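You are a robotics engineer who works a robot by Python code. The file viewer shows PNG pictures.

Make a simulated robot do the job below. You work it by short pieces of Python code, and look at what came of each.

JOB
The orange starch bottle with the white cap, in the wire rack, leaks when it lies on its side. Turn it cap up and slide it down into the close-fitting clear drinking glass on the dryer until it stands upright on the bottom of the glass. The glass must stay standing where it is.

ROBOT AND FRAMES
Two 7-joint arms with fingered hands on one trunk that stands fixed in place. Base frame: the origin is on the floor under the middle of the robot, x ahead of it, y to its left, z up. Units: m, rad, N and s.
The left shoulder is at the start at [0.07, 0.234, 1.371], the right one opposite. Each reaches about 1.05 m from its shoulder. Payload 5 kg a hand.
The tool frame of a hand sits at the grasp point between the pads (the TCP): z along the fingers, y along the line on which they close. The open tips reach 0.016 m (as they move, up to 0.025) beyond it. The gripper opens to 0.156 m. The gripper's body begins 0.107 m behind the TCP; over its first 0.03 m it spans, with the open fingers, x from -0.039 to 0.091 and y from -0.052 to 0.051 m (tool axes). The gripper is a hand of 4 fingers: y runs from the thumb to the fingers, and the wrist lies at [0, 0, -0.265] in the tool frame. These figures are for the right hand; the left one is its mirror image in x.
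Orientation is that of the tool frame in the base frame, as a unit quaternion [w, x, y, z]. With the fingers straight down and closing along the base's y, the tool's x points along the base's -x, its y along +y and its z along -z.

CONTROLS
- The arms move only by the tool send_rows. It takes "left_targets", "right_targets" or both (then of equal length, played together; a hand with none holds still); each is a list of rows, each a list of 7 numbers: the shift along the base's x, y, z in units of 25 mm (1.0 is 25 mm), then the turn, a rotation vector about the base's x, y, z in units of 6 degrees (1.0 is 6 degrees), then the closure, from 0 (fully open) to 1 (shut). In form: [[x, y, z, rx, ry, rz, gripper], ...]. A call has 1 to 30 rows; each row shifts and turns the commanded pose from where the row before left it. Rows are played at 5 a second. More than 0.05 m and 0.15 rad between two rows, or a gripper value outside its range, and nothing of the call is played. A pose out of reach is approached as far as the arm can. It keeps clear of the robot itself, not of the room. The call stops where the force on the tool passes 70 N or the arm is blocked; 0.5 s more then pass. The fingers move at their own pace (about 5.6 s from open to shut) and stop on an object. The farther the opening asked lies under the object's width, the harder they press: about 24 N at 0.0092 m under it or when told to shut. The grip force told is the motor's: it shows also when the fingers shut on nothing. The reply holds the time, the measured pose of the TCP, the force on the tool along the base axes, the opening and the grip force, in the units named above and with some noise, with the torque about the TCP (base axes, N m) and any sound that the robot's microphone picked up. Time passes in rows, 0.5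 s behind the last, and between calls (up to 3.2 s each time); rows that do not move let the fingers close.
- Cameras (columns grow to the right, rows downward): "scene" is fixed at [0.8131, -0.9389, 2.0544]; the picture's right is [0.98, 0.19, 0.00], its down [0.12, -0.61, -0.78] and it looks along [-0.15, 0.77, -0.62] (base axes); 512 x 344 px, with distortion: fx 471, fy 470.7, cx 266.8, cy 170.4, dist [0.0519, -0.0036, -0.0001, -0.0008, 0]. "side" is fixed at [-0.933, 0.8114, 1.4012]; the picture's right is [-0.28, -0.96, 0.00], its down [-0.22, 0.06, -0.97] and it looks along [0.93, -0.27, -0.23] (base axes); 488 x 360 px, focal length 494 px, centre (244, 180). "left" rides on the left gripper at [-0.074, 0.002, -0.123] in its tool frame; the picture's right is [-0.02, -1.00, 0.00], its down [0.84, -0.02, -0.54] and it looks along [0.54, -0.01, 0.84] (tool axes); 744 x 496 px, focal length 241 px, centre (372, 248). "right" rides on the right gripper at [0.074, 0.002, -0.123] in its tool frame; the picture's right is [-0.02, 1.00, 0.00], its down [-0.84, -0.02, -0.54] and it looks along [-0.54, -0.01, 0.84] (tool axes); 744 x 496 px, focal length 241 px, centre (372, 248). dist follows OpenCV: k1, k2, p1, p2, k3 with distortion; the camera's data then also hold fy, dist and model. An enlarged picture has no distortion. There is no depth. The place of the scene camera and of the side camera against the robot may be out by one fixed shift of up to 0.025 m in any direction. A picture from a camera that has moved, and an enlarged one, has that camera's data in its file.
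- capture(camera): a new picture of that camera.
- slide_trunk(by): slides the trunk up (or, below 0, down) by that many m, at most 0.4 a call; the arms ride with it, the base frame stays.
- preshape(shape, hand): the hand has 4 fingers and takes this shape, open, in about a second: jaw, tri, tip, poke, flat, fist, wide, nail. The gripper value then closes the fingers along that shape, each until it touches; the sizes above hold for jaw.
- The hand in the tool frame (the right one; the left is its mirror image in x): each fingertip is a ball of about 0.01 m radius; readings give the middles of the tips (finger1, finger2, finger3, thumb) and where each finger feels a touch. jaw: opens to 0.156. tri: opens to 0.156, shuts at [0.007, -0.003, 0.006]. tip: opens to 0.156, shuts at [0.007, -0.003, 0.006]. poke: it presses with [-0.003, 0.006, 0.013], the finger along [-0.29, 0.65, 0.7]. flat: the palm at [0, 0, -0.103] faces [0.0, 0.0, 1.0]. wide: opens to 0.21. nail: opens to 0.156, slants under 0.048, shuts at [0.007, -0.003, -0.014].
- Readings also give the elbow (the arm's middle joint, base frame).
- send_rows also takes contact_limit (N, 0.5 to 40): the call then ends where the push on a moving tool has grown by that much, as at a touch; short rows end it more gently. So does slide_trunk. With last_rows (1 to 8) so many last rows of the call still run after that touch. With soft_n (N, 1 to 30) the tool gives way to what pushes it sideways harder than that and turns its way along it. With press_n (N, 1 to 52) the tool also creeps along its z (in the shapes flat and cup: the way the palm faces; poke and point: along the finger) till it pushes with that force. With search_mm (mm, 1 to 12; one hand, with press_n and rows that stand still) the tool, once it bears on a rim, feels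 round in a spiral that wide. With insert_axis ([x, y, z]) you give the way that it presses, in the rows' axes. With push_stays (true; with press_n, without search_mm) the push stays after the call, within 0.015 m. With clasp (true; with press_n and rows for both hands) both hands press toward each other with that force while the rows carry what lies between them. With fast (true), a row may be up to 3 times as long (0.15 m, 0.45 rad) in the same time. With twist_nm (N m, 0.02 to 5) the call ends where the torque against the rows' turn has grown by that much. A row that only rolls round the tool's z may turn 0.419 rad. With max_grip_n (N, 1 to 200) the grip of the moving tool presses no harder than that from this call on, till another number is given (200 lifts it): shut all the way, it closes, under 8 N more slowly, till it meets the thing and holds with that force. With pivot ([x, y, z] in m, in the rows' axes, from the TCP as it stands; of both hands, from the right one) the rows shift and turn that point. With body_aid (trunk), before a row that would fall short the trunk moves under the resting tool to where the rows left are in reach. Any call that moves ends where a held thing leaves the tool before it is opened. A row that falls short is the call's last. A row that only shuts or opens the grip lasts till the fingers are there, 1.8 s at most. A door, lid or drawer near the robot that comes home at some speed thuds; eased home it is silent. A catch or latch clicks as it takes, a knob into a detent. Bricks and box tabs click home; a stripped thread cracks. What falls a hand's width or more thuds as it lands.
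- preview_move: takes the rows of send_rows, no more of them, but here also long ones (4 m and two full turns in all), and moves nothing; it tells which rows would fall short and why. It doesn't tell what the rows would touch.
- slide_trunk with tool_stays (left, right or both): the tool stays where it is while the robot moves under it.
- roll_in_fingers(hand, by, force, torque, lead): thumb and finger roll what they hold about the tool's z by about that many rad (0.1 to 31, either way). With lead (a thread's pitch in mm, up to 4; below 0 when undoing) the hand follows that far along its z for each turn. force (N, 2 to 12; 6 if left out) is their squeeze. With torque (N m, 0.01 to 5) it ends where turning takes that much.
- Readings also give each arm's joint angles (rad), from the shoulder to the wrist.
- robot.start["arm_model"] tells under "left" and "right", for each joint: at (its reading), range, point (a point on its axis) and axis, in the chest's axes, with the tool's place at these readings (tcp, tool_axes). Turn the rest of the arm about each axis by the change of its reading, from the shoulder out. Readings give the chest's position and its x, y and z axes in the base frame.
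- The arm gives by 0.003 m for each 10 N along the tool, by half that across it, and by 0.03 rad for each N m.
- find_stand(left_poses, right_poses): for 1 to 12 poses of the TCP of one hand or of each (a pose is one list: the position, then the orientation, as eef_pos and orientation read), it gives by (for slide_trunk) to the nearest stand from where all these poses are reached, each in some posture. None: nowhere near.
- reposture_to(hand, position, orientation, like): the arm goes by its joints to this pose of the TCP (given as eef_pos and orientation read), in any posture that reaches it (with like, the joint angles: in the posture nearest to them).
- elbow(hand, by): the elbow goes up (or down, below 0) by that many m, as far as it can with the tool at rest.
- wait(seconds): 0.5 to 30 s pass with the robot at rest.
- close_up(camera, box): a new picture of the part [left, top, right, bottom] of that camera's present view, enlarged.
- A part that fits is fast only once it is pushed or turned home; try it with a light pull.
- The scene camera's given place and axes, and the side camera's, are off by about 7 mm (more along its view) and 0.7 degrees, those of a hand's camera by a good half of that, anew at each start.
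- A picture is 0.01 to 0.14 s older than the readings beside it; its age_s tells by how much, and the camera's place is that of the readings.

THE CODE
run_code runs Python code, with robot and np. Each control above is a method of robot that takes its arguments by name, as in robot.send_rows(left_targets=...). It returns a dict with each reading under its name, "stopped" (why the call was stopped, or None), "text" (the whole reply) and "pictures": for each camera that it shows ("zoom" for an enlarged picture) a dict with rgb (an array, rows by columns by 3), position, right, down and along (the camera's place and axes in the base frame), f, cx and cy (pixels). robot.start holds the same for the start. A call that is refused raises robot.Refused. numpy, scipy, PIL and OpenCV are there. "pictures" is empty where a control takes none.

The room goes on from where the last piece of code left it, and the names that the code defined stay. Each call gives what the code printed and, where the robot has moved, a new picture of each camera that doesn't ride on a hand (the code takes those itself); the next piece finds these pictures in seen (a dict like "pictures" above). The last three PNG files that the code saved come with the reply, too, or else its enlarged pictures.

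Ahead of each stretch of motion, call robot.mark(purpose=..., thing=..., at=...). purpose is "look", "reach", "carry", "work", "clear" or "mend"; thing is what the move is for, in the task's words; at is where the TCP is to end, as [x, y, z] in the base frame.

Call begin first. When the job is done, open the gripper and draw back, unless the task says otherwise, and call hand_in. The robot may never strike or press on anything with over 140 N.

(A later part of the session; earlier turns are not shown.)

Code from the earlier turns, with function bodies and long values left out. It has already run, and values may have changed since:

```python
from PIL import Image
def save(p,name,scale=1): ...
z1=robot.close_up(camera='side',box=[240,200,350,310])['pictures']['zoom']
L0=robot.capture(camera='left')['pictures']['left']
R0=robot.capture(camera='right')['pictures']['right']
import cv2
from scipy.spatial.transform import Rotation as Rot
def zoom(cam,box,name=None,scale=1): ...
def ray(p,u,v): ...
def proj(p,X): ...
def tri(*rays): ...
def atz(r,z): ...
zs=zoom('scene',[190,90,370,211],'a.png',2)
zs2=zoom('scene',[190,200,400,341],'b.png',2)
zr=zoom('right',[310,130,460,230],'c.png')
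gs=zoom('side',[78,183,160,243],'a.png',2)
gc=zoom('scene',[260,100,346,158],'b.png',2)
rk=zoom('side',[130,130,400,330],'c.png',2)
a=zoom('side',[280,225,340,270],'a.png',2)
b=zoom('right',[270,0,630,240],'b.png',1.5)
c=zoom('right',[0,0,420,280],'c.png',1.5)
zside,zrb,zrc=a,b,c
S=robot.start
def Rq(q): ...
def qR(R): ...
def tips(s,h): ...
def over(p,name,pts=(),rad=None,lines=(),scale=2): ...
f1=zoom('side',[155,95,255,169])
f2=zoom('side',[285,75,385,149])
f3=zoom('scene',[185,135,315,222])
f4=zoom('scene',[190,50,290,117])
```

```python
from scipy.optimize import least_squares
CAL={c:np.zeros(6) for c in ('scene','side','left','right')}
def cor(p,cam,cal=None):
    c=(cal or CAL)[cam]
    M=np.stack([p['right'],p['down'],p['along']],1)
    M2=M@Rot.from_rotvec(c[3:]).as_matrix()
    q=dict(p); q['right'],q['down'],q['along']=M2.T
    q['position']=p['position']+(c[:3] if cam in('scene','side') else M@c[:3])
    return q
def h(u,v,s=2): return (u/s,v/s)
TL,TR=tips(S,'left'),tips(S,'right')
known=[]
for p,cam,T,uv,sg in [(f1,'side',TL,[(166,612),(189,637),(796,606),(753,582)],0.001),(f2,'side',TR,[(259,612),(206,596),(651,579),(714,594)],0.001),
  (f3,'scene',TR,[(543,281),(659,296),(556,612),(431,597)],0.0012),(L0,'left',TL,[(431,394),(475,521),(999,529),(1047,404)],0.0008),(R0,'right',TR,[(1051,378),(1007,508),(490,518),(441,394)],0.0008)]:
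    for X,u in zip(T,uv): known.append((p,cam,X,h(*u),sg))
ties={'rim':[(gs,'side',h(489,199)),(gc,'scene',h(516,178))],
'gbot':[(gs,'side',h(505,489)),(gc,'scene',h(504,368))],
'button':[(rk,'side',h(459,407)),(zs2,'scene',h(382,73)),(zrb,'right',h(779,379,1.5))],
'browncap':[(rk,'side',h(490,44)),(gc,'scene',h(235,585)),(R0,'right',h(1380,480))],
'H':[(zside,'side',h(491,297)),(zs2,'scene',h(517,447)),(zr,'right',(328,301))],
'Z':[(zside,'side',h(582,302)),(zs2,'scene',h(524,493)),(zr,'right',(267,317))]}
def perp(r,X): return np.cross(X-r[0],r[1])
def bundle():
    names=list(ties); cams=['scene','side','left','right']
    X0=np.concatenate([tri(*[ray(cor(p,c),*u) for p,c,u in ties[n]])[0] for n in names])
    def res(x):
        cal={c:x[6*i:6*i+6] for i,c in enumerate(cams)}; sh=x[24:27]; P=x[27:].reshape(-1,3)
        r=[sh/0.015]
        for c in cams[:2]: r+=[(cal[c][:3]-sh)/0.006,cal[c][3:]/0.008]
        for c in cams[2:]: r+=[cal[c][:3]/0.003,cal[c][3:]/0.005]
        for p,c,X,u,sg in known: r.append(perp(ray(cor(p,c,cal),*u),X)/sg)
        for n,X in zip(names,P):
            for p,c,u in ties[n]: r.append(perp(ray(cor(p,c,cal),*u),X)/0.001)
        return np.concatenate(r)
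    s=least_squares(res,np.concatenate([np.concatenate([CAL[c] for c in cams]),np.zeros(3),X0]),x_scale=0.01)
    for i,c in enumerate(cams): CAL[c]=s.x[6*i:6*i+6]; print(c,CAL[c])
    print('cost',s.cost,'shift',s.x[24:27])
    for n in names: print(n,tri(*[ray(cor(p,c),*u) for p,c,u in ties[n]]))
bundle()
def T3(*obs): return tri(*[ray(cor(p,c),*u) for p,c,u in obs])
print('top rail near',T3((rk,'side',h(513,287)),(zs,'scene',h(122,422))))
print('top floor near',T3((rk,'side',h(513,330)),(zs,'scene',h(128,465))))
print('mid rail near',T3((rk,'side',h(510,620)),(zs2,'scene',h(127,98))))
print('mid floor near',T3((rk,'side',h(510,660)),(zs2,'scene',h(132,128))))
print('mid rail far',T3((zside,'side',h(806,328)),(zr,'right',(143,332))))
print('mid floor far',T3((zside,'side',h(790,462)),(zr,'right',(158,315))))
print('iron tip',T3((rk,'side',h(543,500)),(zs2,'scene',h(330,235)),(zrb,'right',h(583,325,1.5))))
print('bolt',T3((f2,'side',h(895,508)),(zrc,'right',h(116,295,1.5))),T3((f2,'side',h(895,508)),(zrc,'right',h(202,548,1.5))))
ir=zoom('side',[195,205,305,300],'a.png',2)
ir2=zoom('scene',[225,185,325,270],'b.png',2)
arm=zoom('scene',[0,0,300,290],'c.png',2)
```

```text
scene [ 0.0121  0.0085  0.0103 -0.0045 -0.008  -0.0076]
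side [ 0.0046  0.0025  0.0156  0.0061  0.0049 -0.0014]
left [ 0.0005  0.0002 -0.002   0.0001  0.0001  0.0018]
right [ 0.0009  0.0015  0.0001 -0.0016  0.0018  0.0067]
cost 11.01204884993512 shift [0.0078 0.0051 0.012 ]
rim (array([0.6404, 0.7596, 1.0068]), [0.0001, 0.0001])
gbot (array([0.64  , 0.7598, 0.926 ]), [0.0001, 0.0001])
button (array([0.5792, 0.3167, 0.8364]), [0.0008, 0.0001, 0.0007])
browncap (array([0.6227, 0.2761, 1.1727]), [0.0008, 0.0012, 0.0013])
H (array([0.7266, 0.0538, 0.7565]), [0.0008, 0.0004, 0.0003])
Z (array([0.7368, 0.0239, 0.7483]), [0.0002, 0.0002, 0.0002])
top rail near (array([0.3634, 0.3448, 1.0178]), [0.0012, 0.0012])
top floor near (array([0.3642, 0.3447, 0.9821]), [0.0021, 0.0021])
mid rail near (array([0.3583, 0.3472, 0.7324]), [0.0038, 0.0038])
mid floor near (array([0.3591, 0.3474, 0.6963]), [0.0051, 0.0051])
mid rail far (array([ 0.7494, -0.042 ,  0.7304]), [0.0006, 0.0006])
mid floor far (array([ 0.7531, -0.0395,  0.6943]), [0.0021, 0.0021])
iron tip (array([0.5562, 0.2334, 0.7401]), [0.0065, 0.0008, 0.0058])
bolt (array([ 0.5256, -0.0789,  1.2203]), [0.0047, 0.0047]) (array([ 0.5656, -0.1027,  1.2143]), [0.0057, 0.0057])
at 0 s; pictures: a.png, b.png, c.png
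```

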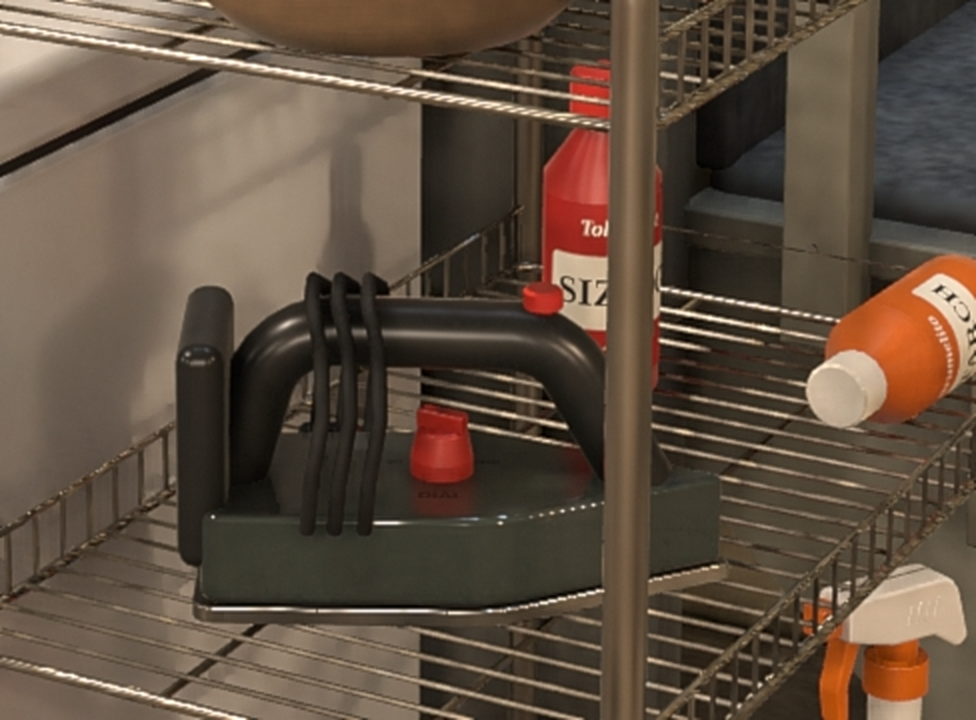

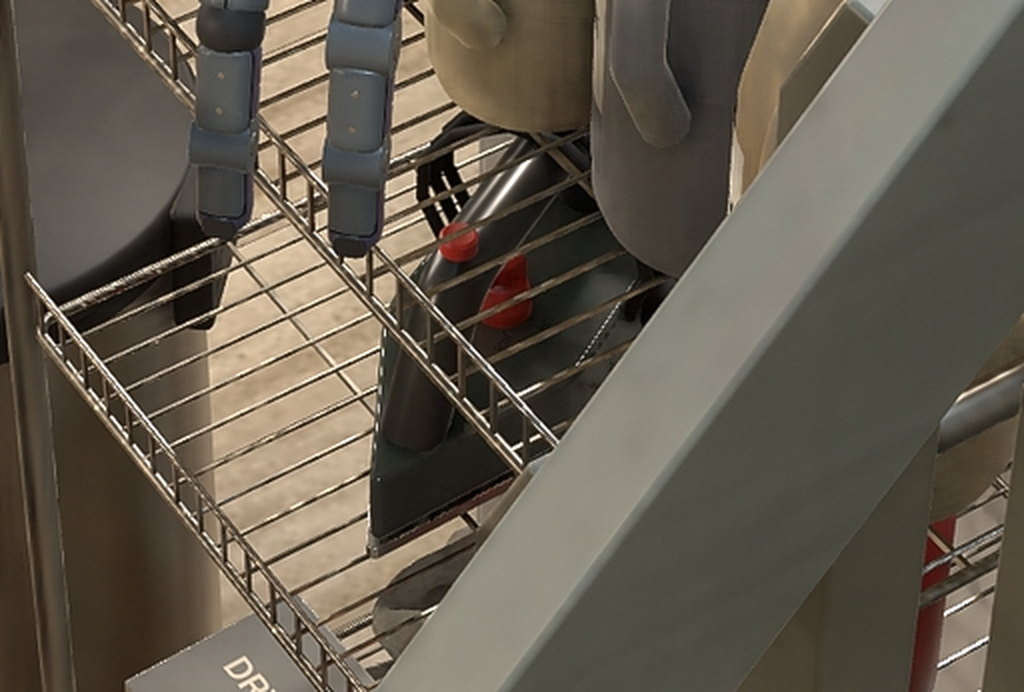

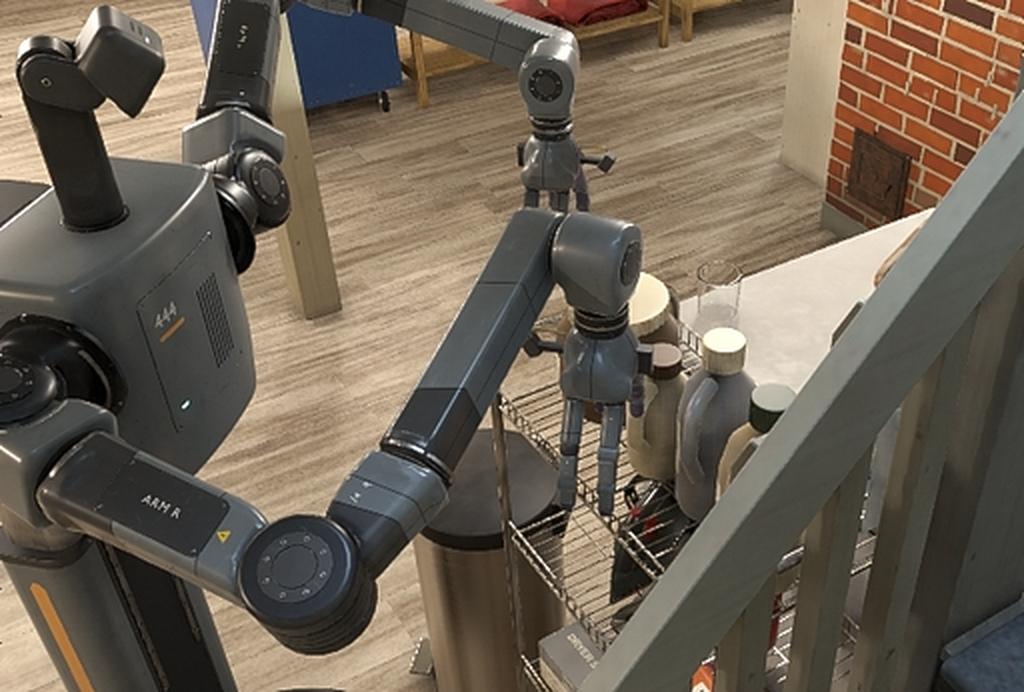

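```python
def ring(c,a,r,n=48):
    a=np.array(a,float);a/=np.linalg.norm(a)
    e1=np.cross(a,[0,0,1.]) if abs(a[2])<.9 else np.cross(a,[1.,0,0]); e1/=np.linalg.norm(e1); e2=np.cross(a,e1)
    t=np.linspace(0,2*np.pi,n+1)[:,None]
    return c+r*(np.cos(t)*e1+np.sin(t)*e2)
from scipy.spatial import ConvexHull
def hulld(P2,uv):
    E=ConvexHull(P2).equations
    return (np.array(uv)@E[:,:2].T+E[:,2]).max(1)
def parts(B,a,R,Lb,Ln,rc,L):
    return np.vstack([ring(B,a,R-0.003),ring(B+a*0.004,a,R),ring(B+a*Lb,a,R),ring(B+a*Ln,a,rc-0.003)]),np.vstack([ring(B+a*Ln,a,rc),ring(B+a*(L-0.002),a,rc),ring(B+a*L,a,rc-0.002)])
sil=[(cor(zside,'side'),np.array([(262,368),(350,303),(460,233),(510,217),(570,235),(618,290),(636,350),(625,405),(560,467),(480,525),(425,562),(375,575),(240,420),(248,385)])/2,np.array([(201,500),(210,545),(240,573),(280,583),(320,567),(355,540),(371,495),(355,452),(300,420),(260,432),(215,462)])/2),
(cor(zr,'right'),np.array([(236,315),(300,255),(372,192),(405,188),(460,250),(453,283),(296,405),(229,335),(245,370),(282,403)]),np.array([(431,178),(450,160),(469,145),(486,162),(510,196),(480,226)]))]
def resb(x):
    a=np.array([np.cos(x[3]),np.sin(x[3]),0]); bo,ca=parts(x[:3],a,*x[4:])
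    r=[]
    for p,u1,u2 in sil:
        k=((x[:3]-p['position'])@p['along'])/p['f']*1000
        r+=[hulld(proj(p,bo),u1)*k,hulld(proj(p,ca),u2)*k]
    return np.concatenate(r)
s=least_squares(resb,[0.77,0.02,0.73,2.3,0.032,0.11,0.13,0.018,0.15],x_scale=0.01,diff_step=1e-4)
print(s.x,np.degrees(s.x[3]),s.fun)
B0=s.x[:3].copy(); A0=np.array([np.cos(s.x[3]),np.sin(s.x[3]),0]); DIM=s.x[4:].copy()
def brings(B,a,D=None):
    R,Lb,Ln,rc,L=DIM if D is None else D
    return [ring(B+a*0.004,a,R),ring(B+a*Lb,a,R),ring(B+a*Ln,a,rc),ring(B+a*L,a,rc-0.002)]
over(cor(zside,'side'),'a.png',lines=brings(B0,A0)); over(cor(zr,'right'),'b.png',lines=brings(B0,A0),scale=1.5); over(cor(zs2,'scene'),'c.png',lines=brings(B0,A0))
print('iron tip bottom',T3((ir,'side',h(724,570)),(ir2,'scene',h(373,550))))
print('iron tip top',T3((ir,'side',h(719,480)),(ir2,'scene',h(373,490))))
print('iron dial',T3((ir,'side',h(442,410)),(ir2,'scene',h(510,270))))
print('handle foot',T3((ir,'side',h(640,475)),(ir2,'scene',h(415,430))))
print('red bottle I',T3((ir,'side',h(580,290)),(zr,'right',(645,363))))
print('glass base',T3((gs,'side',h(505,533)),(gc,'scene',h(504,395))))
for p,c,a,b,z in ((gs,'side',(335,215),(644,190),1.0068),(gc,'scene',(403,178),(630,180),1.0068),(gs,'side',(345,213),(636,190),1.0068),(gc,'scene',(411,178),(622,180),1.0068),(gs,'side',(385,500),(626,480),.926),(gc,'scene',(416,368),(592,370),.926)):
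    print(np.linalg.norm(atz(ray(cor(p,c),*h(*a)),z)-atz(ray(cor(p,c),*h(*b)),z)))
print('back-left post',atz(ray(cor(rk,'side'),*h(160,278)),0.982),atz(ray(cor(rk,'side'),*h(166,578)),0.695))
print('near post',atz(ray(cor(rk,'side'),*h(503,330)),0.982),T3((rk,'side',h(503,330)),(zs,'scene',h(115,465))))
print('bin',[atz(ray(cor(L0,'left'),*h(*u)),0.66) for u in ((612,375),(812,375),(712,278),(712,473))])
sp=cor(S['pictures']['scene'],'scene'); sd=cor(S['pictures']['side'],'side')
print('bin top',tri(ray(cor(L0,'left'),*h(712,375)),ray(sp,207,203)))
```

```text
[0.7716 0.0204 0.7282 2.2791 0.03   0.1016 0.1243 0.0164 0.1501] 130.58532874695695 [-0.3364  0.2294 -0.1133  0.3432  0.1655 -0.7849 -0.6019 -0.2235  0.6352  0.6577  0.1545 -0.5725 -0.2021  0.3006 -0.4962 -0.0096 -0.5417 -0.4595  0.5456
  0.2324  0.0186 -0.2016 -0.3701  0.1012  0.2789 -0.2801  0.6666 -0.0353 -0.4967 -0.1313  0.7569 -1.2577  0.0294  1.2394  0.0481 -0.406   0.0628  0.5119
 -0.1239  0.442   0.6034]
iron tip bottom (array([0.5546, 0.2379, 0.7031]), [0.0014, 0.0014])
iron tip top (array([0.556 , 0.239 , 0.7453]), [0.0004, 0.0004])
iron dial (array([0.5963, 0.3588, 0.7776]), [0.0007, 0.0007])
handle foot (array([0.5672, 0.2745, 0.7485]), [0.0013, 0.0013])
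red bottle I (array([0.7712, 0.2234, 0.754 ]), [0.0105, 0.0105])
glass base (array([0.6404, 0.7605, 0.9136]), [0.0003, 0.0003])
0.08027630856675663
0.08002223313922775
0.07560227557631831
0.07437771963699284
0.06324688323378318
0.0636272133899528
back-left post [0.5898 0.5936 0.982 ] [0.5906 0.5963 0.695 ]
near post [0.3622 0.3522 0.982 ] (array([0.3567, 0.3514, 0.9813]), [0.0034, 0.0034])
bin [array([0.2615, 0.705 , 0.66  ]), array([0.2677, 0.4325, 0.66  ]), array([0.3865, 0.5672, 0.66  ]), array([0.1101, 0.5708, 0.66  ])]
bin top (array([0.2436, 0.5723, 0.6003]), [0.0004, 0.0004])
at 0 s; pictures: a.png, b.png, c.png
```

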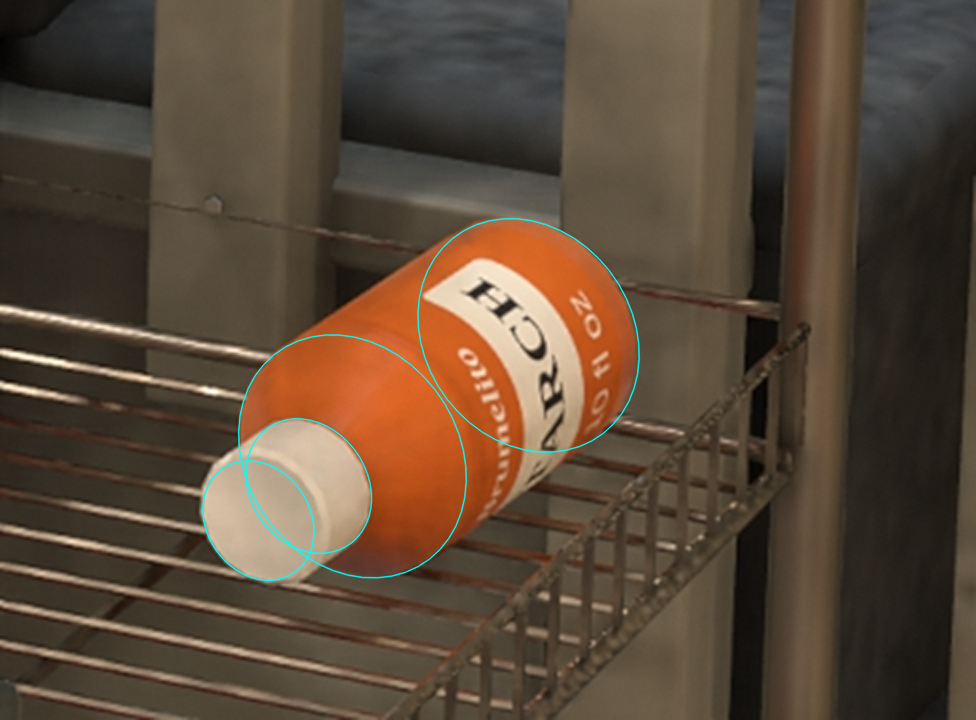

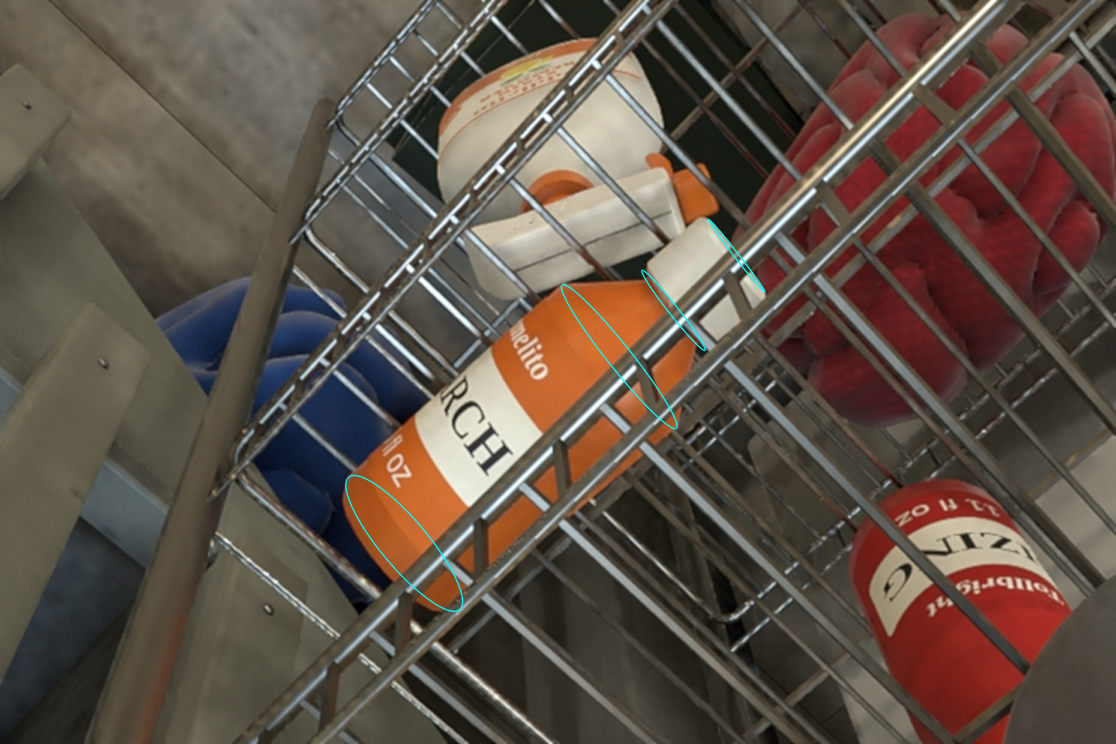

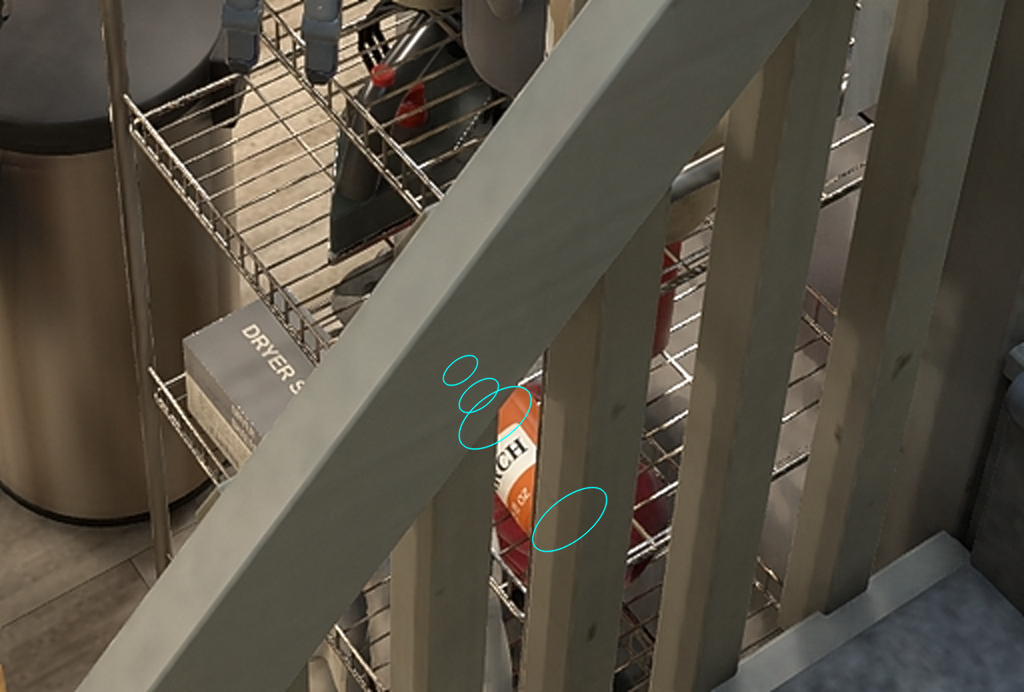

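```python
P1=np.array([0.360,0.346,0]);P2=np.array([0.751,-0.041,0])
U=(P2-P1)/np.linalg.norm(P2-P1); N=np.array([-U[1],U[0],0]); Z=np.array([0,0,1.])
def seg(a,b,n=30): return np.linspace(a,b,n)
racklines=[seg(P1+Z*z,P2+Z*z) for z in (0.695,0.731,0.982,1.018)]
over(cor(zrb,'right'),'a.png',lines=racklines,scale=1.5)
over(cor(rk,'side'),'b.png',lines=racklines)
bal=zoom('side',[300,60,488,360],'c.png',2)
print(U,N)
for u in ((116,295),(745,254),(202,548),(757,328),(833,383),(862,476)):
    o,d=ray(cor(zrc,'right'),*h(*u,1.5)); print(u,o,d,np.degrees(np.arctan2(d[1],d[0])))
def onplane(r,p,n):
    o,d=r; return o+d*((p-o)@n)/(d@n)
print('hoop',[onplane(ray(cor(rk,'side'),*h(*u)),np.array([0.357,0.351,0]),U) for u in ((200,157),(330,172),(450,186))])
print('jar top',T3((rk,'side',h(388,62)),(zs,'scene',h(400,203))))
print('red bottle',T3((ir,'side',h(603,385)),(zr,'right',(620,372))),atz(ray(cor(ir,'side'),*h(603,385)),0.698))
```

```text
[ 0.7107 -0.7035  0.    ] [0.7035 0.7107 0.    ]
(116, 295) [0.524  0.0463 1.3212] [ 0.0182 -0.7606 -0.649 ] -88.62809304965596
(745, 254) [0.524  0.0463 1.3212] [ 0.005  -0.3    -0.9539] -89.05235152748878
(202, 548) [0.524  0.0463 1.3212] [ 0.2303 -0.7735 -0.5905] -73.41883698535197
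(757, 328) [0.524  0.0463 1.3212] [ 0.0874 -0.3021 -0.9493] -73.8577080952338
(833, 383) [0.524  0.0463 1.3212] [ 0.16   -0.216  -0.9632] -53.46297187927775
(862, 476) [0.524  0.0463 1.3212] [ 0.2846 -0.1885 -0.9399] -33.5235311228471
hoop [array([0.5636, 0.5598, 1.0949]), array([0.472 , 0.4671, 1.0956]), array([0.3935, 0.3878, 1.0961])]
jar top (array([0.5347, 0.3983, 1.174 ]), [0.0015, 0.0015])
red bottle (array([0.7914, 0.2149, 0.7002]), [0.0017, 0.0017]) [0.7943 0.2123 0.698 ]
at 0 s; pictures: a.png, b.png, c.png
```

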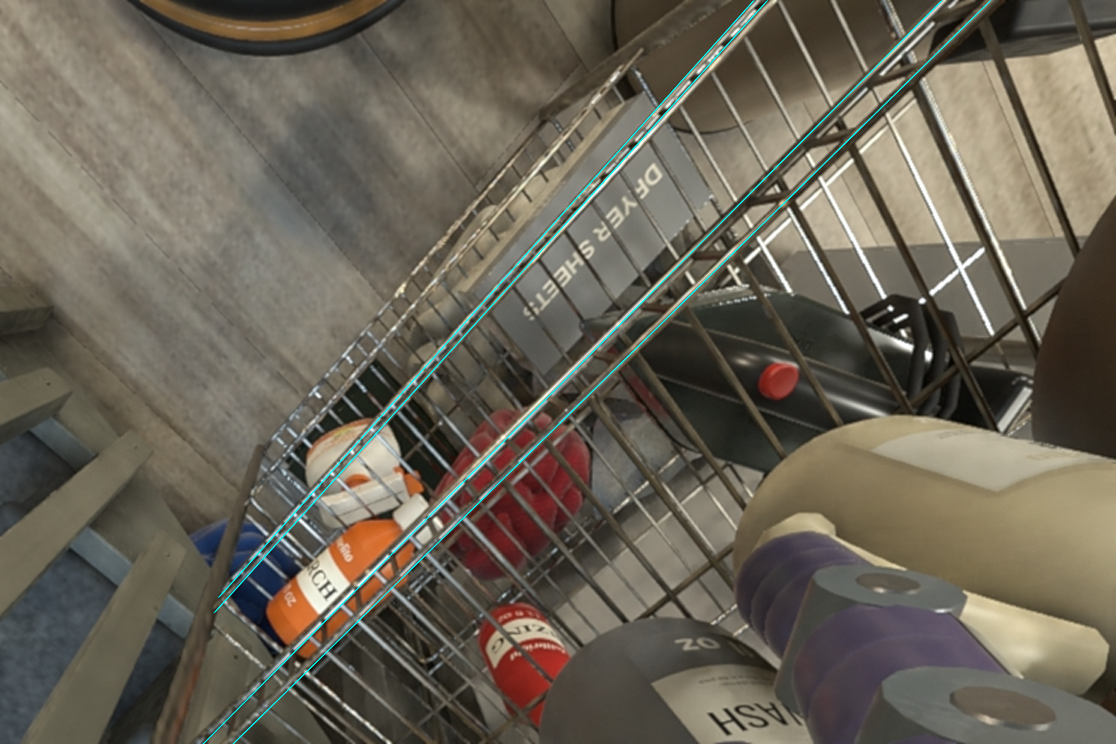

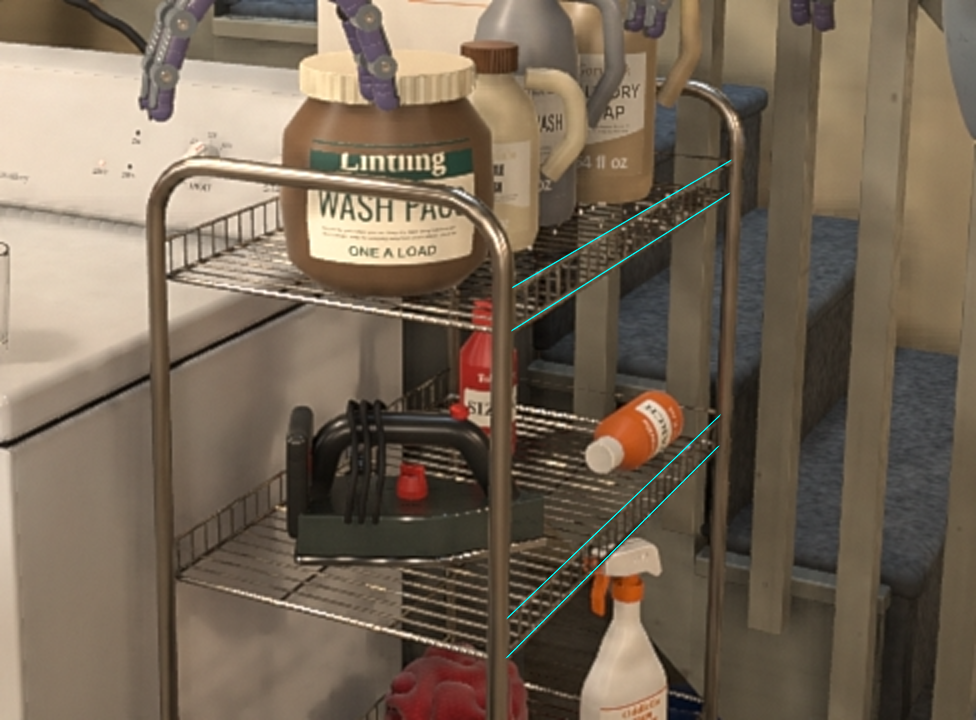

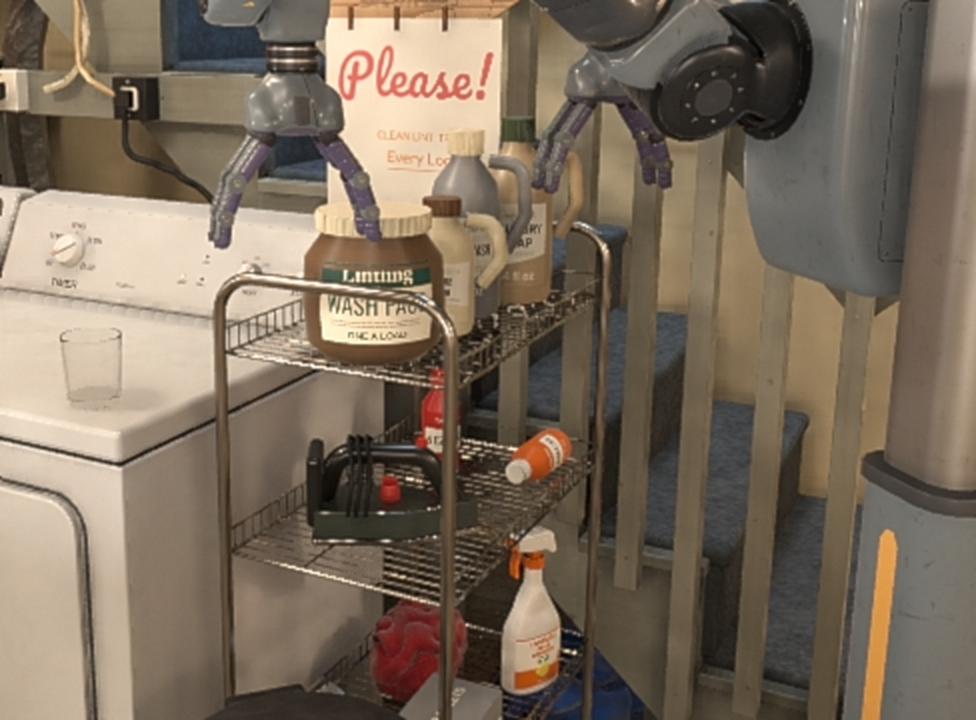

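```python
AM=S['arm_model']
def fk(q,hand='left',chest=None):
    m=AM[hand]; ch=np.array(S['chest position'] if chest is None else chest)
    R=np.eye(3);t=np.zeros(3);pts=[];axs=[]
    for i in range(7):
        p=R@np.array(m['point'][i])+t; a=R@np.array(m['axis'][i]); a/=np.linalg.norm(a)
        pts.append(p+ch);axs.append(a)
        Q=Rot.from_rotvec(a*(q[i]-m['at'][i])).as_matrix()
        R=Q@R;t=Q@(t-p)+p
    return R@np.array(m['tcp'])+t+ch, R@np.array(m['tool_axes']).T, np.array(pts),np.array(axs)
RNG=np.array(AM['left']['range'])
def ik(q,p,R,it=30,chest=None,k=0.0):
    q=np.array(q,float)
    for i in range(it):
        p0,R0_,pts,axs=fk(q,chest=chest)
        e=np.concatenate([p-p0,0.3*Rot.from_matrix(R@R0_.T).as_rotvec()])
        J=np.vstack([np.cross(axs,p0-pts).T,0.3*axs.T])
        Jp=J.T@np.linalg.inv(J@J.T+1e-5*np.eye(6))
        dq=Jp@e
        if i<3: dq+=k*(np.eye(7)-Jp@J)@((RNG.mean(1)-q)/(RNG[:,1]-RNG[:,0])**2)
        q=np.clip(q+np.clip(dq,-.2,.2),RNG[:,0]+.02,RNG[:,1]-.02)
        if i>3 and np.linalg.norm(e)<1e-4: break
    return q,np.linalg.norm(e)
NB=np.array([A0[1],-A0[0],0])
def Rg(phi,sgn=1):
    phi=np.radians(phi); z=NB*np.sin(phi)-Z*np.cos(phi); x=-A0*sgn
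    return np.stack([x,np.cross(z,x),z],1)
def Rp(yaw,sgn=1):
    yaw=np.radians(yaw); z=np.array([np.cos(yaw),np.sin(yaw),0]); x=-Z*sgn
    return np.stack([x,np.cross(z,x),z],1)
G=np.array([0.6402,0.7598,0.926])
from scipy.spatial.transform import Slerp
def lin(way,n=12):
    out=[]
    for (p0,R0_),(p1,R1) in zip(way[:-1],way[1:]):
        sl=Slerp([0,1],Rot.from_matrix([R0_,R1]))
        for t in np.linspace(0,1,n+1)[1:]: out.append((p0+(p1-p0)*t,sl(t).as_matrix()))
    return out
ps=np.array(S['left_eef_pos']);Rs=Rq(S['left_orientation'])
for sgn in (1,-1):
    pg=B0+A0*0.117-Rg(29)[:,2]*0.018
    Rm=Slerp([0,1],Rot.from_matrix([Rs,Rg(40,sgn)]))(0.6).as_matrix()
    way=[(ps,Rs),(np.array([0.42,0.22,1.14]),Rm),(pg-N*0.13+Z*0.13,Rg(40,sgn)),(pg,Rg(29,sgn)),(pg-N*0.14+Z*0.13,Rg(45,sgn)),(np.array([0.42,0.25,1.22]),Rp(55,sgn)),(np.array([0.45,0.6,1.25]),Rp(30,sgn)),(G+Z*0.117,Rp(15,sgn))]
    q=S['left_joint angles']
    for i,(p,R) in enumerate(lin(way)):
        q,e=ik(q,p,R,k=0.5)
        if i%6==5: f=fk(q); print(sgn,i,p,q.round(2),round(e,4),'elb',f[2][3].round(2),'wr',f[2][5].round(2))
def rows_of(poses,p,R,g):
    out=[]
    gs_=np.broadcast_to(g,(len(poses),))
    for (p1,R1),gi in zip(poses,gs_):
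        out.append([*map(float,(p1-p)/0.025),*map(float,np.degrees(Rot.from_matrix(R1@R.T).as_rotvec())/6),float(gi)]); p,R=p1,R1
    return out
pv=robot.preview_move(left_targets=rows_of(way[1:4],ps,Rs,0)); print({k:v for k,v in pv.items()})
```

```text
1 5 [0.4154 0.3752 1.1584] [ 0.62  2.25 -0.73  2.34 -1.2   0.96 -0.64] 0.0 elb [-0.03  0.52  1.55] wr [0.35 0.38 1.41]
1 11 [0.42 0.22 1.14] [-0.11  2.03  0.23  2.49 -1.73  1.14  0.98] 0.0501 elb [0.12 0.54 1.53] wr [0.33 0.21 1.39]
1 17 [0.5087 0.1156 1.007 ] [-1.13  2.55  0.92  2.16 -2.09  1.32  1.94] 0.0395 elb [0.36 0.41 1.48] wr [0.39 0.06 1.24]
1 23 [0.5974 0.0112 0.874 ] [-1.13  2.55  0.93  1.75 -2.09  1.39  2.53] 0.372 elb [0.36 0.41 1.48] wr [0.55 0.1  1.27]
1 29 [0.6431 0.0574 0.809 ] [-1.13  2.55  0.82  1.62 -2.08  1.14  2.43] 0.3849 elb [0.36 0.41 1.48] wr [0.6  0.15 1.25]
1 35 [0.6888 0.1036 0.744 ] [-1.13  2.55  0.69  1.52 -2.02  0.9   2.3 ] 0.4567 elb [0.35 0.41 1.48] wr [0.62 0.2  1.22]
1 41 [0.6396 0.0538 0.809 ] [-1.13  2.55  0.83  1.64 -2.12  1.2   2.48] 0.3969 elb [0.36 0.41 1.48] wr [0.59 0.14 1.25]
1 47 [0.5904 0.004  0.874 ] [-1.13  2.55  0.94  1.78 -2.14  1.5   2.62] 0.4029 elb [0.36 0.41 1.48] wr [0.54 0.09 1.27]
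1 53 [0.5052 0.127  1.047 ] [-1.13  2.55  0.99  1.94 -2.    1.99  1.9 ] 0.2379 elb [0.36 0.41 1.49] wr [0.47 0.05 1.28]
1 59 [0.42 0.25 1.22] [-1.04  2.55  0.88  2.31 -1.91  1.99  1.36] 0.2004 elb [0.34 0.41 1.51] wr [0.33 0.06 1.26]
1 65 [0.435 0.425 1.235] [-0.4   2.55  0.06  2.49 -2.63  1.88  1.11] 0.1263 elb [0.21 0.43 1.63] wr [0.33 0.27 1.25]
1 71 [0.45 0.6  1.25] [-0.49  2.55 -0.59  2.49 -2.84  1.61  1.62] 0.2461 elb [0.23 0.45 1.61] wr [0.21 0.43 1.18]
1 77 [0.5451 0.6799 1.1465] [-1.01  2.55 -0.53  2.25 -2.84  1.67  1.85] 0.3304 elb [0.32 0.44 1.5 ] wr [0.17 0.49 1.1 ]
1 83 [0.6402 0.7598 1.043 ] [-1.13  2.55 -0.46  1.54 -2.84  1.62  2.16] 0.3547 elb [0.34 0.44 1.47] wr [0.38 0.66 1.1 ]
-1 5 [0.4154 0.3752 1.1584] [ 0.39  2.05 -0.38  2.29 -1.42  1.31 -1.28] 0.0 elb [0.04 0.55 1.52] wr [0.39 0.33 1.42]
-1 11 [0.42 0.22 1.14] [-0.41  2.38  0.52  2.39 -1.47  1.23 -0.84] 0.0 elb [0.2  0.46 1.6 ] wr [0.35 0.14 1.38]
-1 17 [0.5087 0.1156 1.007 ] [-1.13  2.55  0.96  2.02 -1.9   1.42 -0.68] 0.0812 elb [0.36 0.41 1.48] wr [0.44 0.05 1.27]
-1 23 [0.5974 0.0112 0.874 ] [-1.13  2.55  0.93  1.75 -2.09  1.39 -0.61] 0.372 elb [0.36 0.41 1.48] wr [0.55 0.1  1.27]
-1 29 [0.6431 0.0574 0.809 ] [-1.13  2.55  0.82  1.62 -2.08  1.14 -0.71] 0.3849 elb [0.36 0.41 1.48] wr [0.6  0.15 1.25]
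-1 35 [0.6888 0.1036 0.744 ] [-1.13  2.55  0.69  1.51 -2.02  0.9  -0.84] 0.4529 elb [0.35 0.41 1.48] wr [0.62 0.21 1.22]
-1 41 [0.6396 0.0538 0.809 ] [-1.13  2.55  0.83  1.64 -2.12  1.2  -0.66] 0.3968 elb [0.36 0.41 1.48] wr [0.59 0.14 1.25]
-1 47 [0.5904 0.004  0.874 ] [-1.13  2.55  0.94  1.78 -2.14  1.5  -0.52] 0.4029 elb [0.36 0.41 1.48] wr [0.54 0.09 1.27]
-1 53 [0.5052 0.127  1.047 ] [-1.13  2.55  0.99  1.94 -2.    1.99 -1.24] 0.2379 elb [0.36 0.41 1.49] wr [0.47 0.05 1.28]
-1 59 [0.42 0.25 1.22] [-1.04  2.55  0.88  2.31 -1.91  1.99 -1.79] 0.2004 elb [0.34 0.41 1.51] wr [0.33 0.06 1.26]
-1 65 [0.435 0.425 1.235] [-0.4   2.55  0.06  2.49 -2.63  1.88 -2.03] 0.1263 elb [0.21 0.43 1.63] wr [0.33 0.27 1.25]
-1 71 [0.45 0.6  1.25] [-0.49  2.55 -0.59  2.49 -2.84  1.61 -1.52] 0.2461 elb [0.23 0.45 1.61] wr [0.21 0.43 1.18]
-1 77 [0.5451 0.6799 1.1465] [-1.01  2.55 -0.53  2.25 -2.84  1.67 -1.29] 0.3304 elb [0.32 0.44 1.5 ] wr [0.17 0.49 1.1 ]
-1 83 [0.6402 0.7598 1.043 ] [-1.13  2.55 -0.46  1.54 -2.84  1.62 -0.98] 0.3546 elb [0.34 0.44 1.47] wr [0.38 0.66 1.1 ]
{'stopped': None, 'text': 'every row is in reach\nleft fingertips at the last pose, as now bent (base frame): [[0.763, 0.138, 0.781], [0.734, 0.171, 0.781], [0.617, 0.071, 0.696], [0.646, 0.038, 0.696]]', 'every row is in reach': '', 'left fingertips at the last pose, as now bent (base frame)': [[0.763, 0.138, 0.781], [0.734, 0.171, 0.781], [0.617, 0.071, 0.696], [0.646, 0.038, 0.696]], 'pictures': {}}
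at 0 s; pictures: scene, side
```

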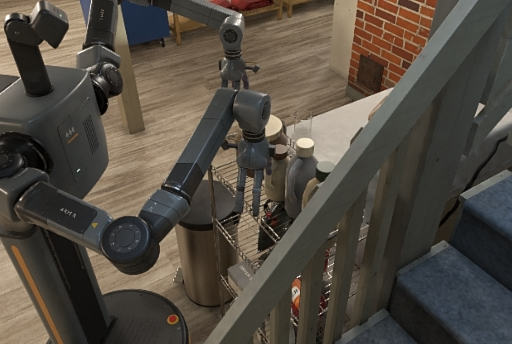

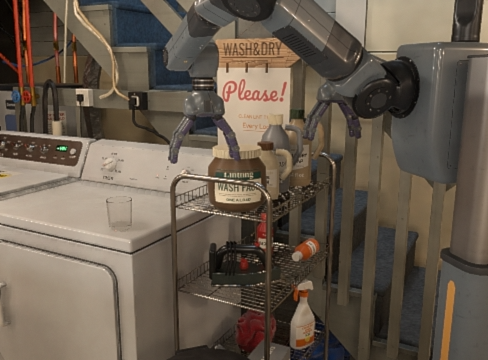

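```python
SH=np.array(AM['left']['point'][1])+np.array(S['chest position'])
def swivel(q):
    _,_,pts,_=fk(q); w=pts[5]-SH; w/=np.linalg.norm(w)
    dn=-Z+w*w[2]; dn/=np.linalg.norm(dn); lf=np.cross(w,dn)
    e=pts[3]-SH
    return np.degrees(np.arctan2(e@lf,e@dn))
def iks(p,R,sw,q0):
    def r(q):
        p0,R0_,_,_=fk(q)
        return np.concatenate([p-p0,0.3*Rot.from_matrix(R@R0_.T).as_rotvec(),[0.002*(swivel(q)-sw)]])
    s=least_squares(r,np.clip(q0,RNG[:,0]+.011,RNG[:,1]-.011),bounds=(RNG[:,0]+.01,RNG[:,1]-.01),max_nfev=60)
    return s.x,np.linalg.norm(s.fun)
print('start swivel',swivel(S['left_joint angles']))
for sgn in (1,-1):
    pg=B0+A0*0.117-Rg(29)[:,2]*0.018
    Rm=Slerp([0,1],Rot.from_matrix([Rs,Rg(40,sgn)]))(0.6).as_matrix()
    way=[(ps,Rs),(np.array([0.42,0.22,1.14]),Rm),(pg-N*0.11+Z*0.11,Rg(35,sgn)),(pg,Rg(29,sgn)),(pg-N*0.12+Z*0.13,Rg(35,sgn)),(np.array([0.44,0.27,1.22]),Slerp([0,1],Rot.from_matrix([Rg(35,sgn),Rp(0,sgn)]))(0.35).as_matrix()),(np.array([0.52,0.6,1.28]),Slerp([0,1],Rot.from_matrix([Rg(35,sgn),Rp(0,sgn)]))(0.75).as_matrix()),(G+Z*0.25,Rp(0,sgn)),(G+Z*0.117,Rp(0,sgn))]
    print(sgn,robot.preview_move(left_targets=rows_of(way[1:],ps,Rs,0))['text'])
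    for i in (1,2,3,5,6,8):
        for sw in (30,60,90):
            q,e=iks(*way[i],sw,[0.4,0.6,-0.8,1.6,-1,1,0.8 if sgn>0 else -2])
            f=fk(q); print(i,sw,q.round(2),round(e,3),'elb',f[2][3].round(2),'n %.3f'%((f[2][3]-P1)@N),'wr',f[2][5].round(2))
```

```text
start swivel 123.3852636916519
1 left hand would fall short: row 1, 2, 3, 4, 5, 6, 7, 8 (row 1: joint 4 at its end (1 is at the shoulder); short by 0.07 m and 0.314 rad; another posture of the arm reaches the last pose; with body_aid the robot looks for a place from which the rows are in reach)
left fingertips at the last pose, as now bent (base frame): [[0.645, 0.847, 1.065], [0.645, 0.847, 1.021], [0.646, 0.671, 1.021], [0.646, 0.671, 1.065]]
1 30 [ 0.11  0.77  0.04  2.5  -2.37  2.    0.34] 0.052 elb [0.13 0.48 1.13] n -0.068 wr [0.35 0.21 1.37]
1 60 [ 0.33  1.04 -0.19  2.5  -2.18  1.92  0.61] 0.028 elb [0.16 0.53 1.21] n -0.007 wr [0.34 0.19 1.38]
1 90 [ 1.6   1.42 -1.49  2.5  -1.9   1.54  0.84] 0.021 elb [0.16 0.58 1.38] n 0.020 wr [0.33 0.19 1.38]
2 30 [ 0.76  0.32 -1.16  1.51 -2.85  1.68  1.69] 0.059 elb [0.32 0.32 1.13] n -0.052 wr [ 0.51 -0.06  1.09]
2 60 [ 0.83  0.32 -1.28  1.5  -2.85  1.67  1.78] 0.005 elb [0.33 0.31 1.15] n -0.044 wr [ 0.5  -0.07  1.07]
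2 90 [ 1.21  0.29 -1.75  1.44 -2.46  1.52  2.05] 0.0 elb [0.39 0.3  1.24] n -0.009 wr [ 0.5  -0.07  1.07]
3 30 [ 0.67  0.3  -0.95  1.13 -2.85  1.31  1.42] 0.055 elb [0.3  0.31 1.11] n -0.069 wr [0.6  0.04 0.99]
3 60 [ 0.74  0.3  -1.12  1.11 -2.85  1.3   1.55] 0.004 elb [0.31 0.31 1.13] n -0.060 wr [0.59 0.02 0.98]
3 90 [ 1.05  0.3  -1.65  1.04 -2.47  1.18  1.77] 0.0 elb [0.37 0.31 1.2 ] n -0.022 wr [0.59 0.02 0.98]
5 30 [ 0.41  0.94 -0.29  2.5  -2.84  2.    0.62] 0.122 elb [0.19 0.51 1.19] n -0.005 wr [0.36 0.16 1.36]
5 60 [ 1.36  1.2  -1.19  2.5  -2.41  2.    1.09] 0.088 elb [0.23 0.55 1.35] n 0.050 wr [0.33 0.14 1.37]
5 90 [ 1.98  1.05 -1.81  2.5  -2.23  2.    1.38] 0.054 elb [0.26 0.52 1.45] n 0.054 wr [0.31 0.11 1.36]
6 30 [ 2.51  2.56 -2.06  2.21 -2.13  0.69 -1.17] 0.045 elb [-0.08  0.45  1.14] n -0.234 wr [0.29 0.53 1.34]
6 60 [ 2.26  2.54 -1.99  2.24 -2.11  0.47 -1.06] 0.0 elb [-0.13  0.46  1.19] n -0.268 wr [0.27 0.52 1.31]
6 90 [ 1.64  2.36 -1.61  2.31 -2.62  0.29 -0.13] 0.0 elb [-0.16  0.5   1.36] n -0.250 wr [0.27 0.52 1.31]
8 30 [-0.02  0.6   0.56  1.   -0.83  0.78  2.85] 0.0 elb [0.09 0.45 1.09] n -0.117 wr [0.38 0.76 1.04]
8 60 [-0.25  0.86  0.23  1.13 -0.06  0.61  2.51] 0.0 elb [0.05 0.51 1.15] n -0.107 wr [0.38 0.76 1.04]
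8 90 [-0.42  1.16 -0.    1.26  0.71  0.61  2.08] 0.0 elb [0.04 0.55 1.23] n -0.075 wr [0.38 0.76 1.04]
-1 left hand would fall short: row 5, 6, 7, 8 (row 5: joint 3, 4 at its end (1 is at the shoulder); short by 0.054 m and 0.087 rad; another posture of the arm reaches the last pose; with body_aid the robot looks for a place from which the rows are in reach)
left fingertips at the last pose, as now bent (base frame): [[0.645, 0.671, 1.021], [0.645, 0.671, 1.065], [0.646, 0.847, 1.065], [0.646, 0.847, 1.021]]
1 30 [ 0.26  1.01 -0.2   2.5  -2.29  2.   -1.3 ] 0.08 elb [0.15 0.53 1.19] n -0.019 wr [0.34 0.18 1.36]
1 60 [ 0.82  1.13 -0.73  2.44 -2.08  2.   -1.07] 0.033 elb [0.21 0.54 1.27] n 0.034 wr [0.35 0.15 1.38]
1 90 [ 1.56  1.17 -1.46  2.4  -1.88  1.85 -0.91] 0.0 elb [0.24 0.54 1.37] n 0.055 wr [0.35 0.14 1.38]
2 30 [ 0.76  0.32 -1.16  1.51 -2.85  1.68 -1.45] 0.059 elb [0.32 0.32 1.13] n -0.052 wr [ 0.51 -0.06  1.09]
2 60 [ 0.83  0.32 -1.28  1.5  -2.85  1.67 -1.36] 0.005 elb [0.33 0.31 1.15] n -0.044 wr [ 0.5  -0.07  1.07]
2 90 [ 1.21  0.29 -1.75  1.44 -2.46  1.52 -1.09] 0.0 elb [0.39 0.3  1.24] n -0.009 wr [ 0.5  -0.07  1.07]
3 30 [ 0.67  0.3  -0.95  1.13 -2.85  1.31 -1.72] 0.055 elb [0.3  0.31 1.11] n -0.069 wr [0.6  0.04 0.99]
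3 60 [ 0.74  0.3  -1.12  1.11 -2.85  1.3  -1.59] 0.004 elb [0.31 0.31 1.13] n -0.060 wr [0.59 0.02 0.98]
3 90 [ 1.05  0.3  -1.65  1.04 -2.47  1.18 -1.37] 0.0 elb [0.37 0.31 1.2 ] n -0.022 wr [0.59 0.02 0.98]
5 30 [ 0.41  0.94 -0.29  2.5  -2.84  2.   -2.53] 0.122 elb [0.19 0.51 1.19] n -0.005 wr [0.36 0.16 1.36]
5 60 [ 1.36  1.2  -1.19  2.5  -2.41  2.   -2.05] 0.088 elb [0.23 0.55 1.35] n 0.050 wr [0.33 0.14 1.37]
5 90 [ 1.98  1.05 -1.81  2.5  -2.23  2.   -1.76] 0.054 elb [0.26 0.52 1.45] n 0.054 wr [0.31 0.11 1.36]
6 30 [-0.44  0.31  0.78  2.48  0.56 -0.79 -1.06] 0.0 elb [-0.05  0.36  1.07] n -0.276 wr [0.27 0.52 1.31]
6 60 [-0.92  0.6   0.88  2.44  0.26 -0.47 -0.42] 0.0 elb [-0.14  0.45  1.19] n -0.275 wr [0.27 0.52 1.31]
6 90 [-1.14  0.71  0.96  2.37 -0.06 -0.36  0.04] 0.037 elb [-0.15  0.48  1.25] n -0.261 wr [0.27 0.52 1.31]
8 30 [-0.02  0.6   0.56  1.   -0.84  0.78 -0.29] 0.0 elb [0.09 0.45 1.09] n -0.117 wr [0.38 0.76 1.04]
8 60 [-0.25  0.86  0.23  1.13 -0.06  0.61 -0.63] 0.0 elb [0.05 0.51 1.15] n -0.107 wr [0.38 0.76 1.04]
8 90 [-0.42  1.16 -0.    1.26  0.71  0.61 -1.06] 0.0 elb [0.04 0.55 1.23] n -0.075 wr [0.38 0.76 1.04]
at 0 s; pictures: scene, side
```

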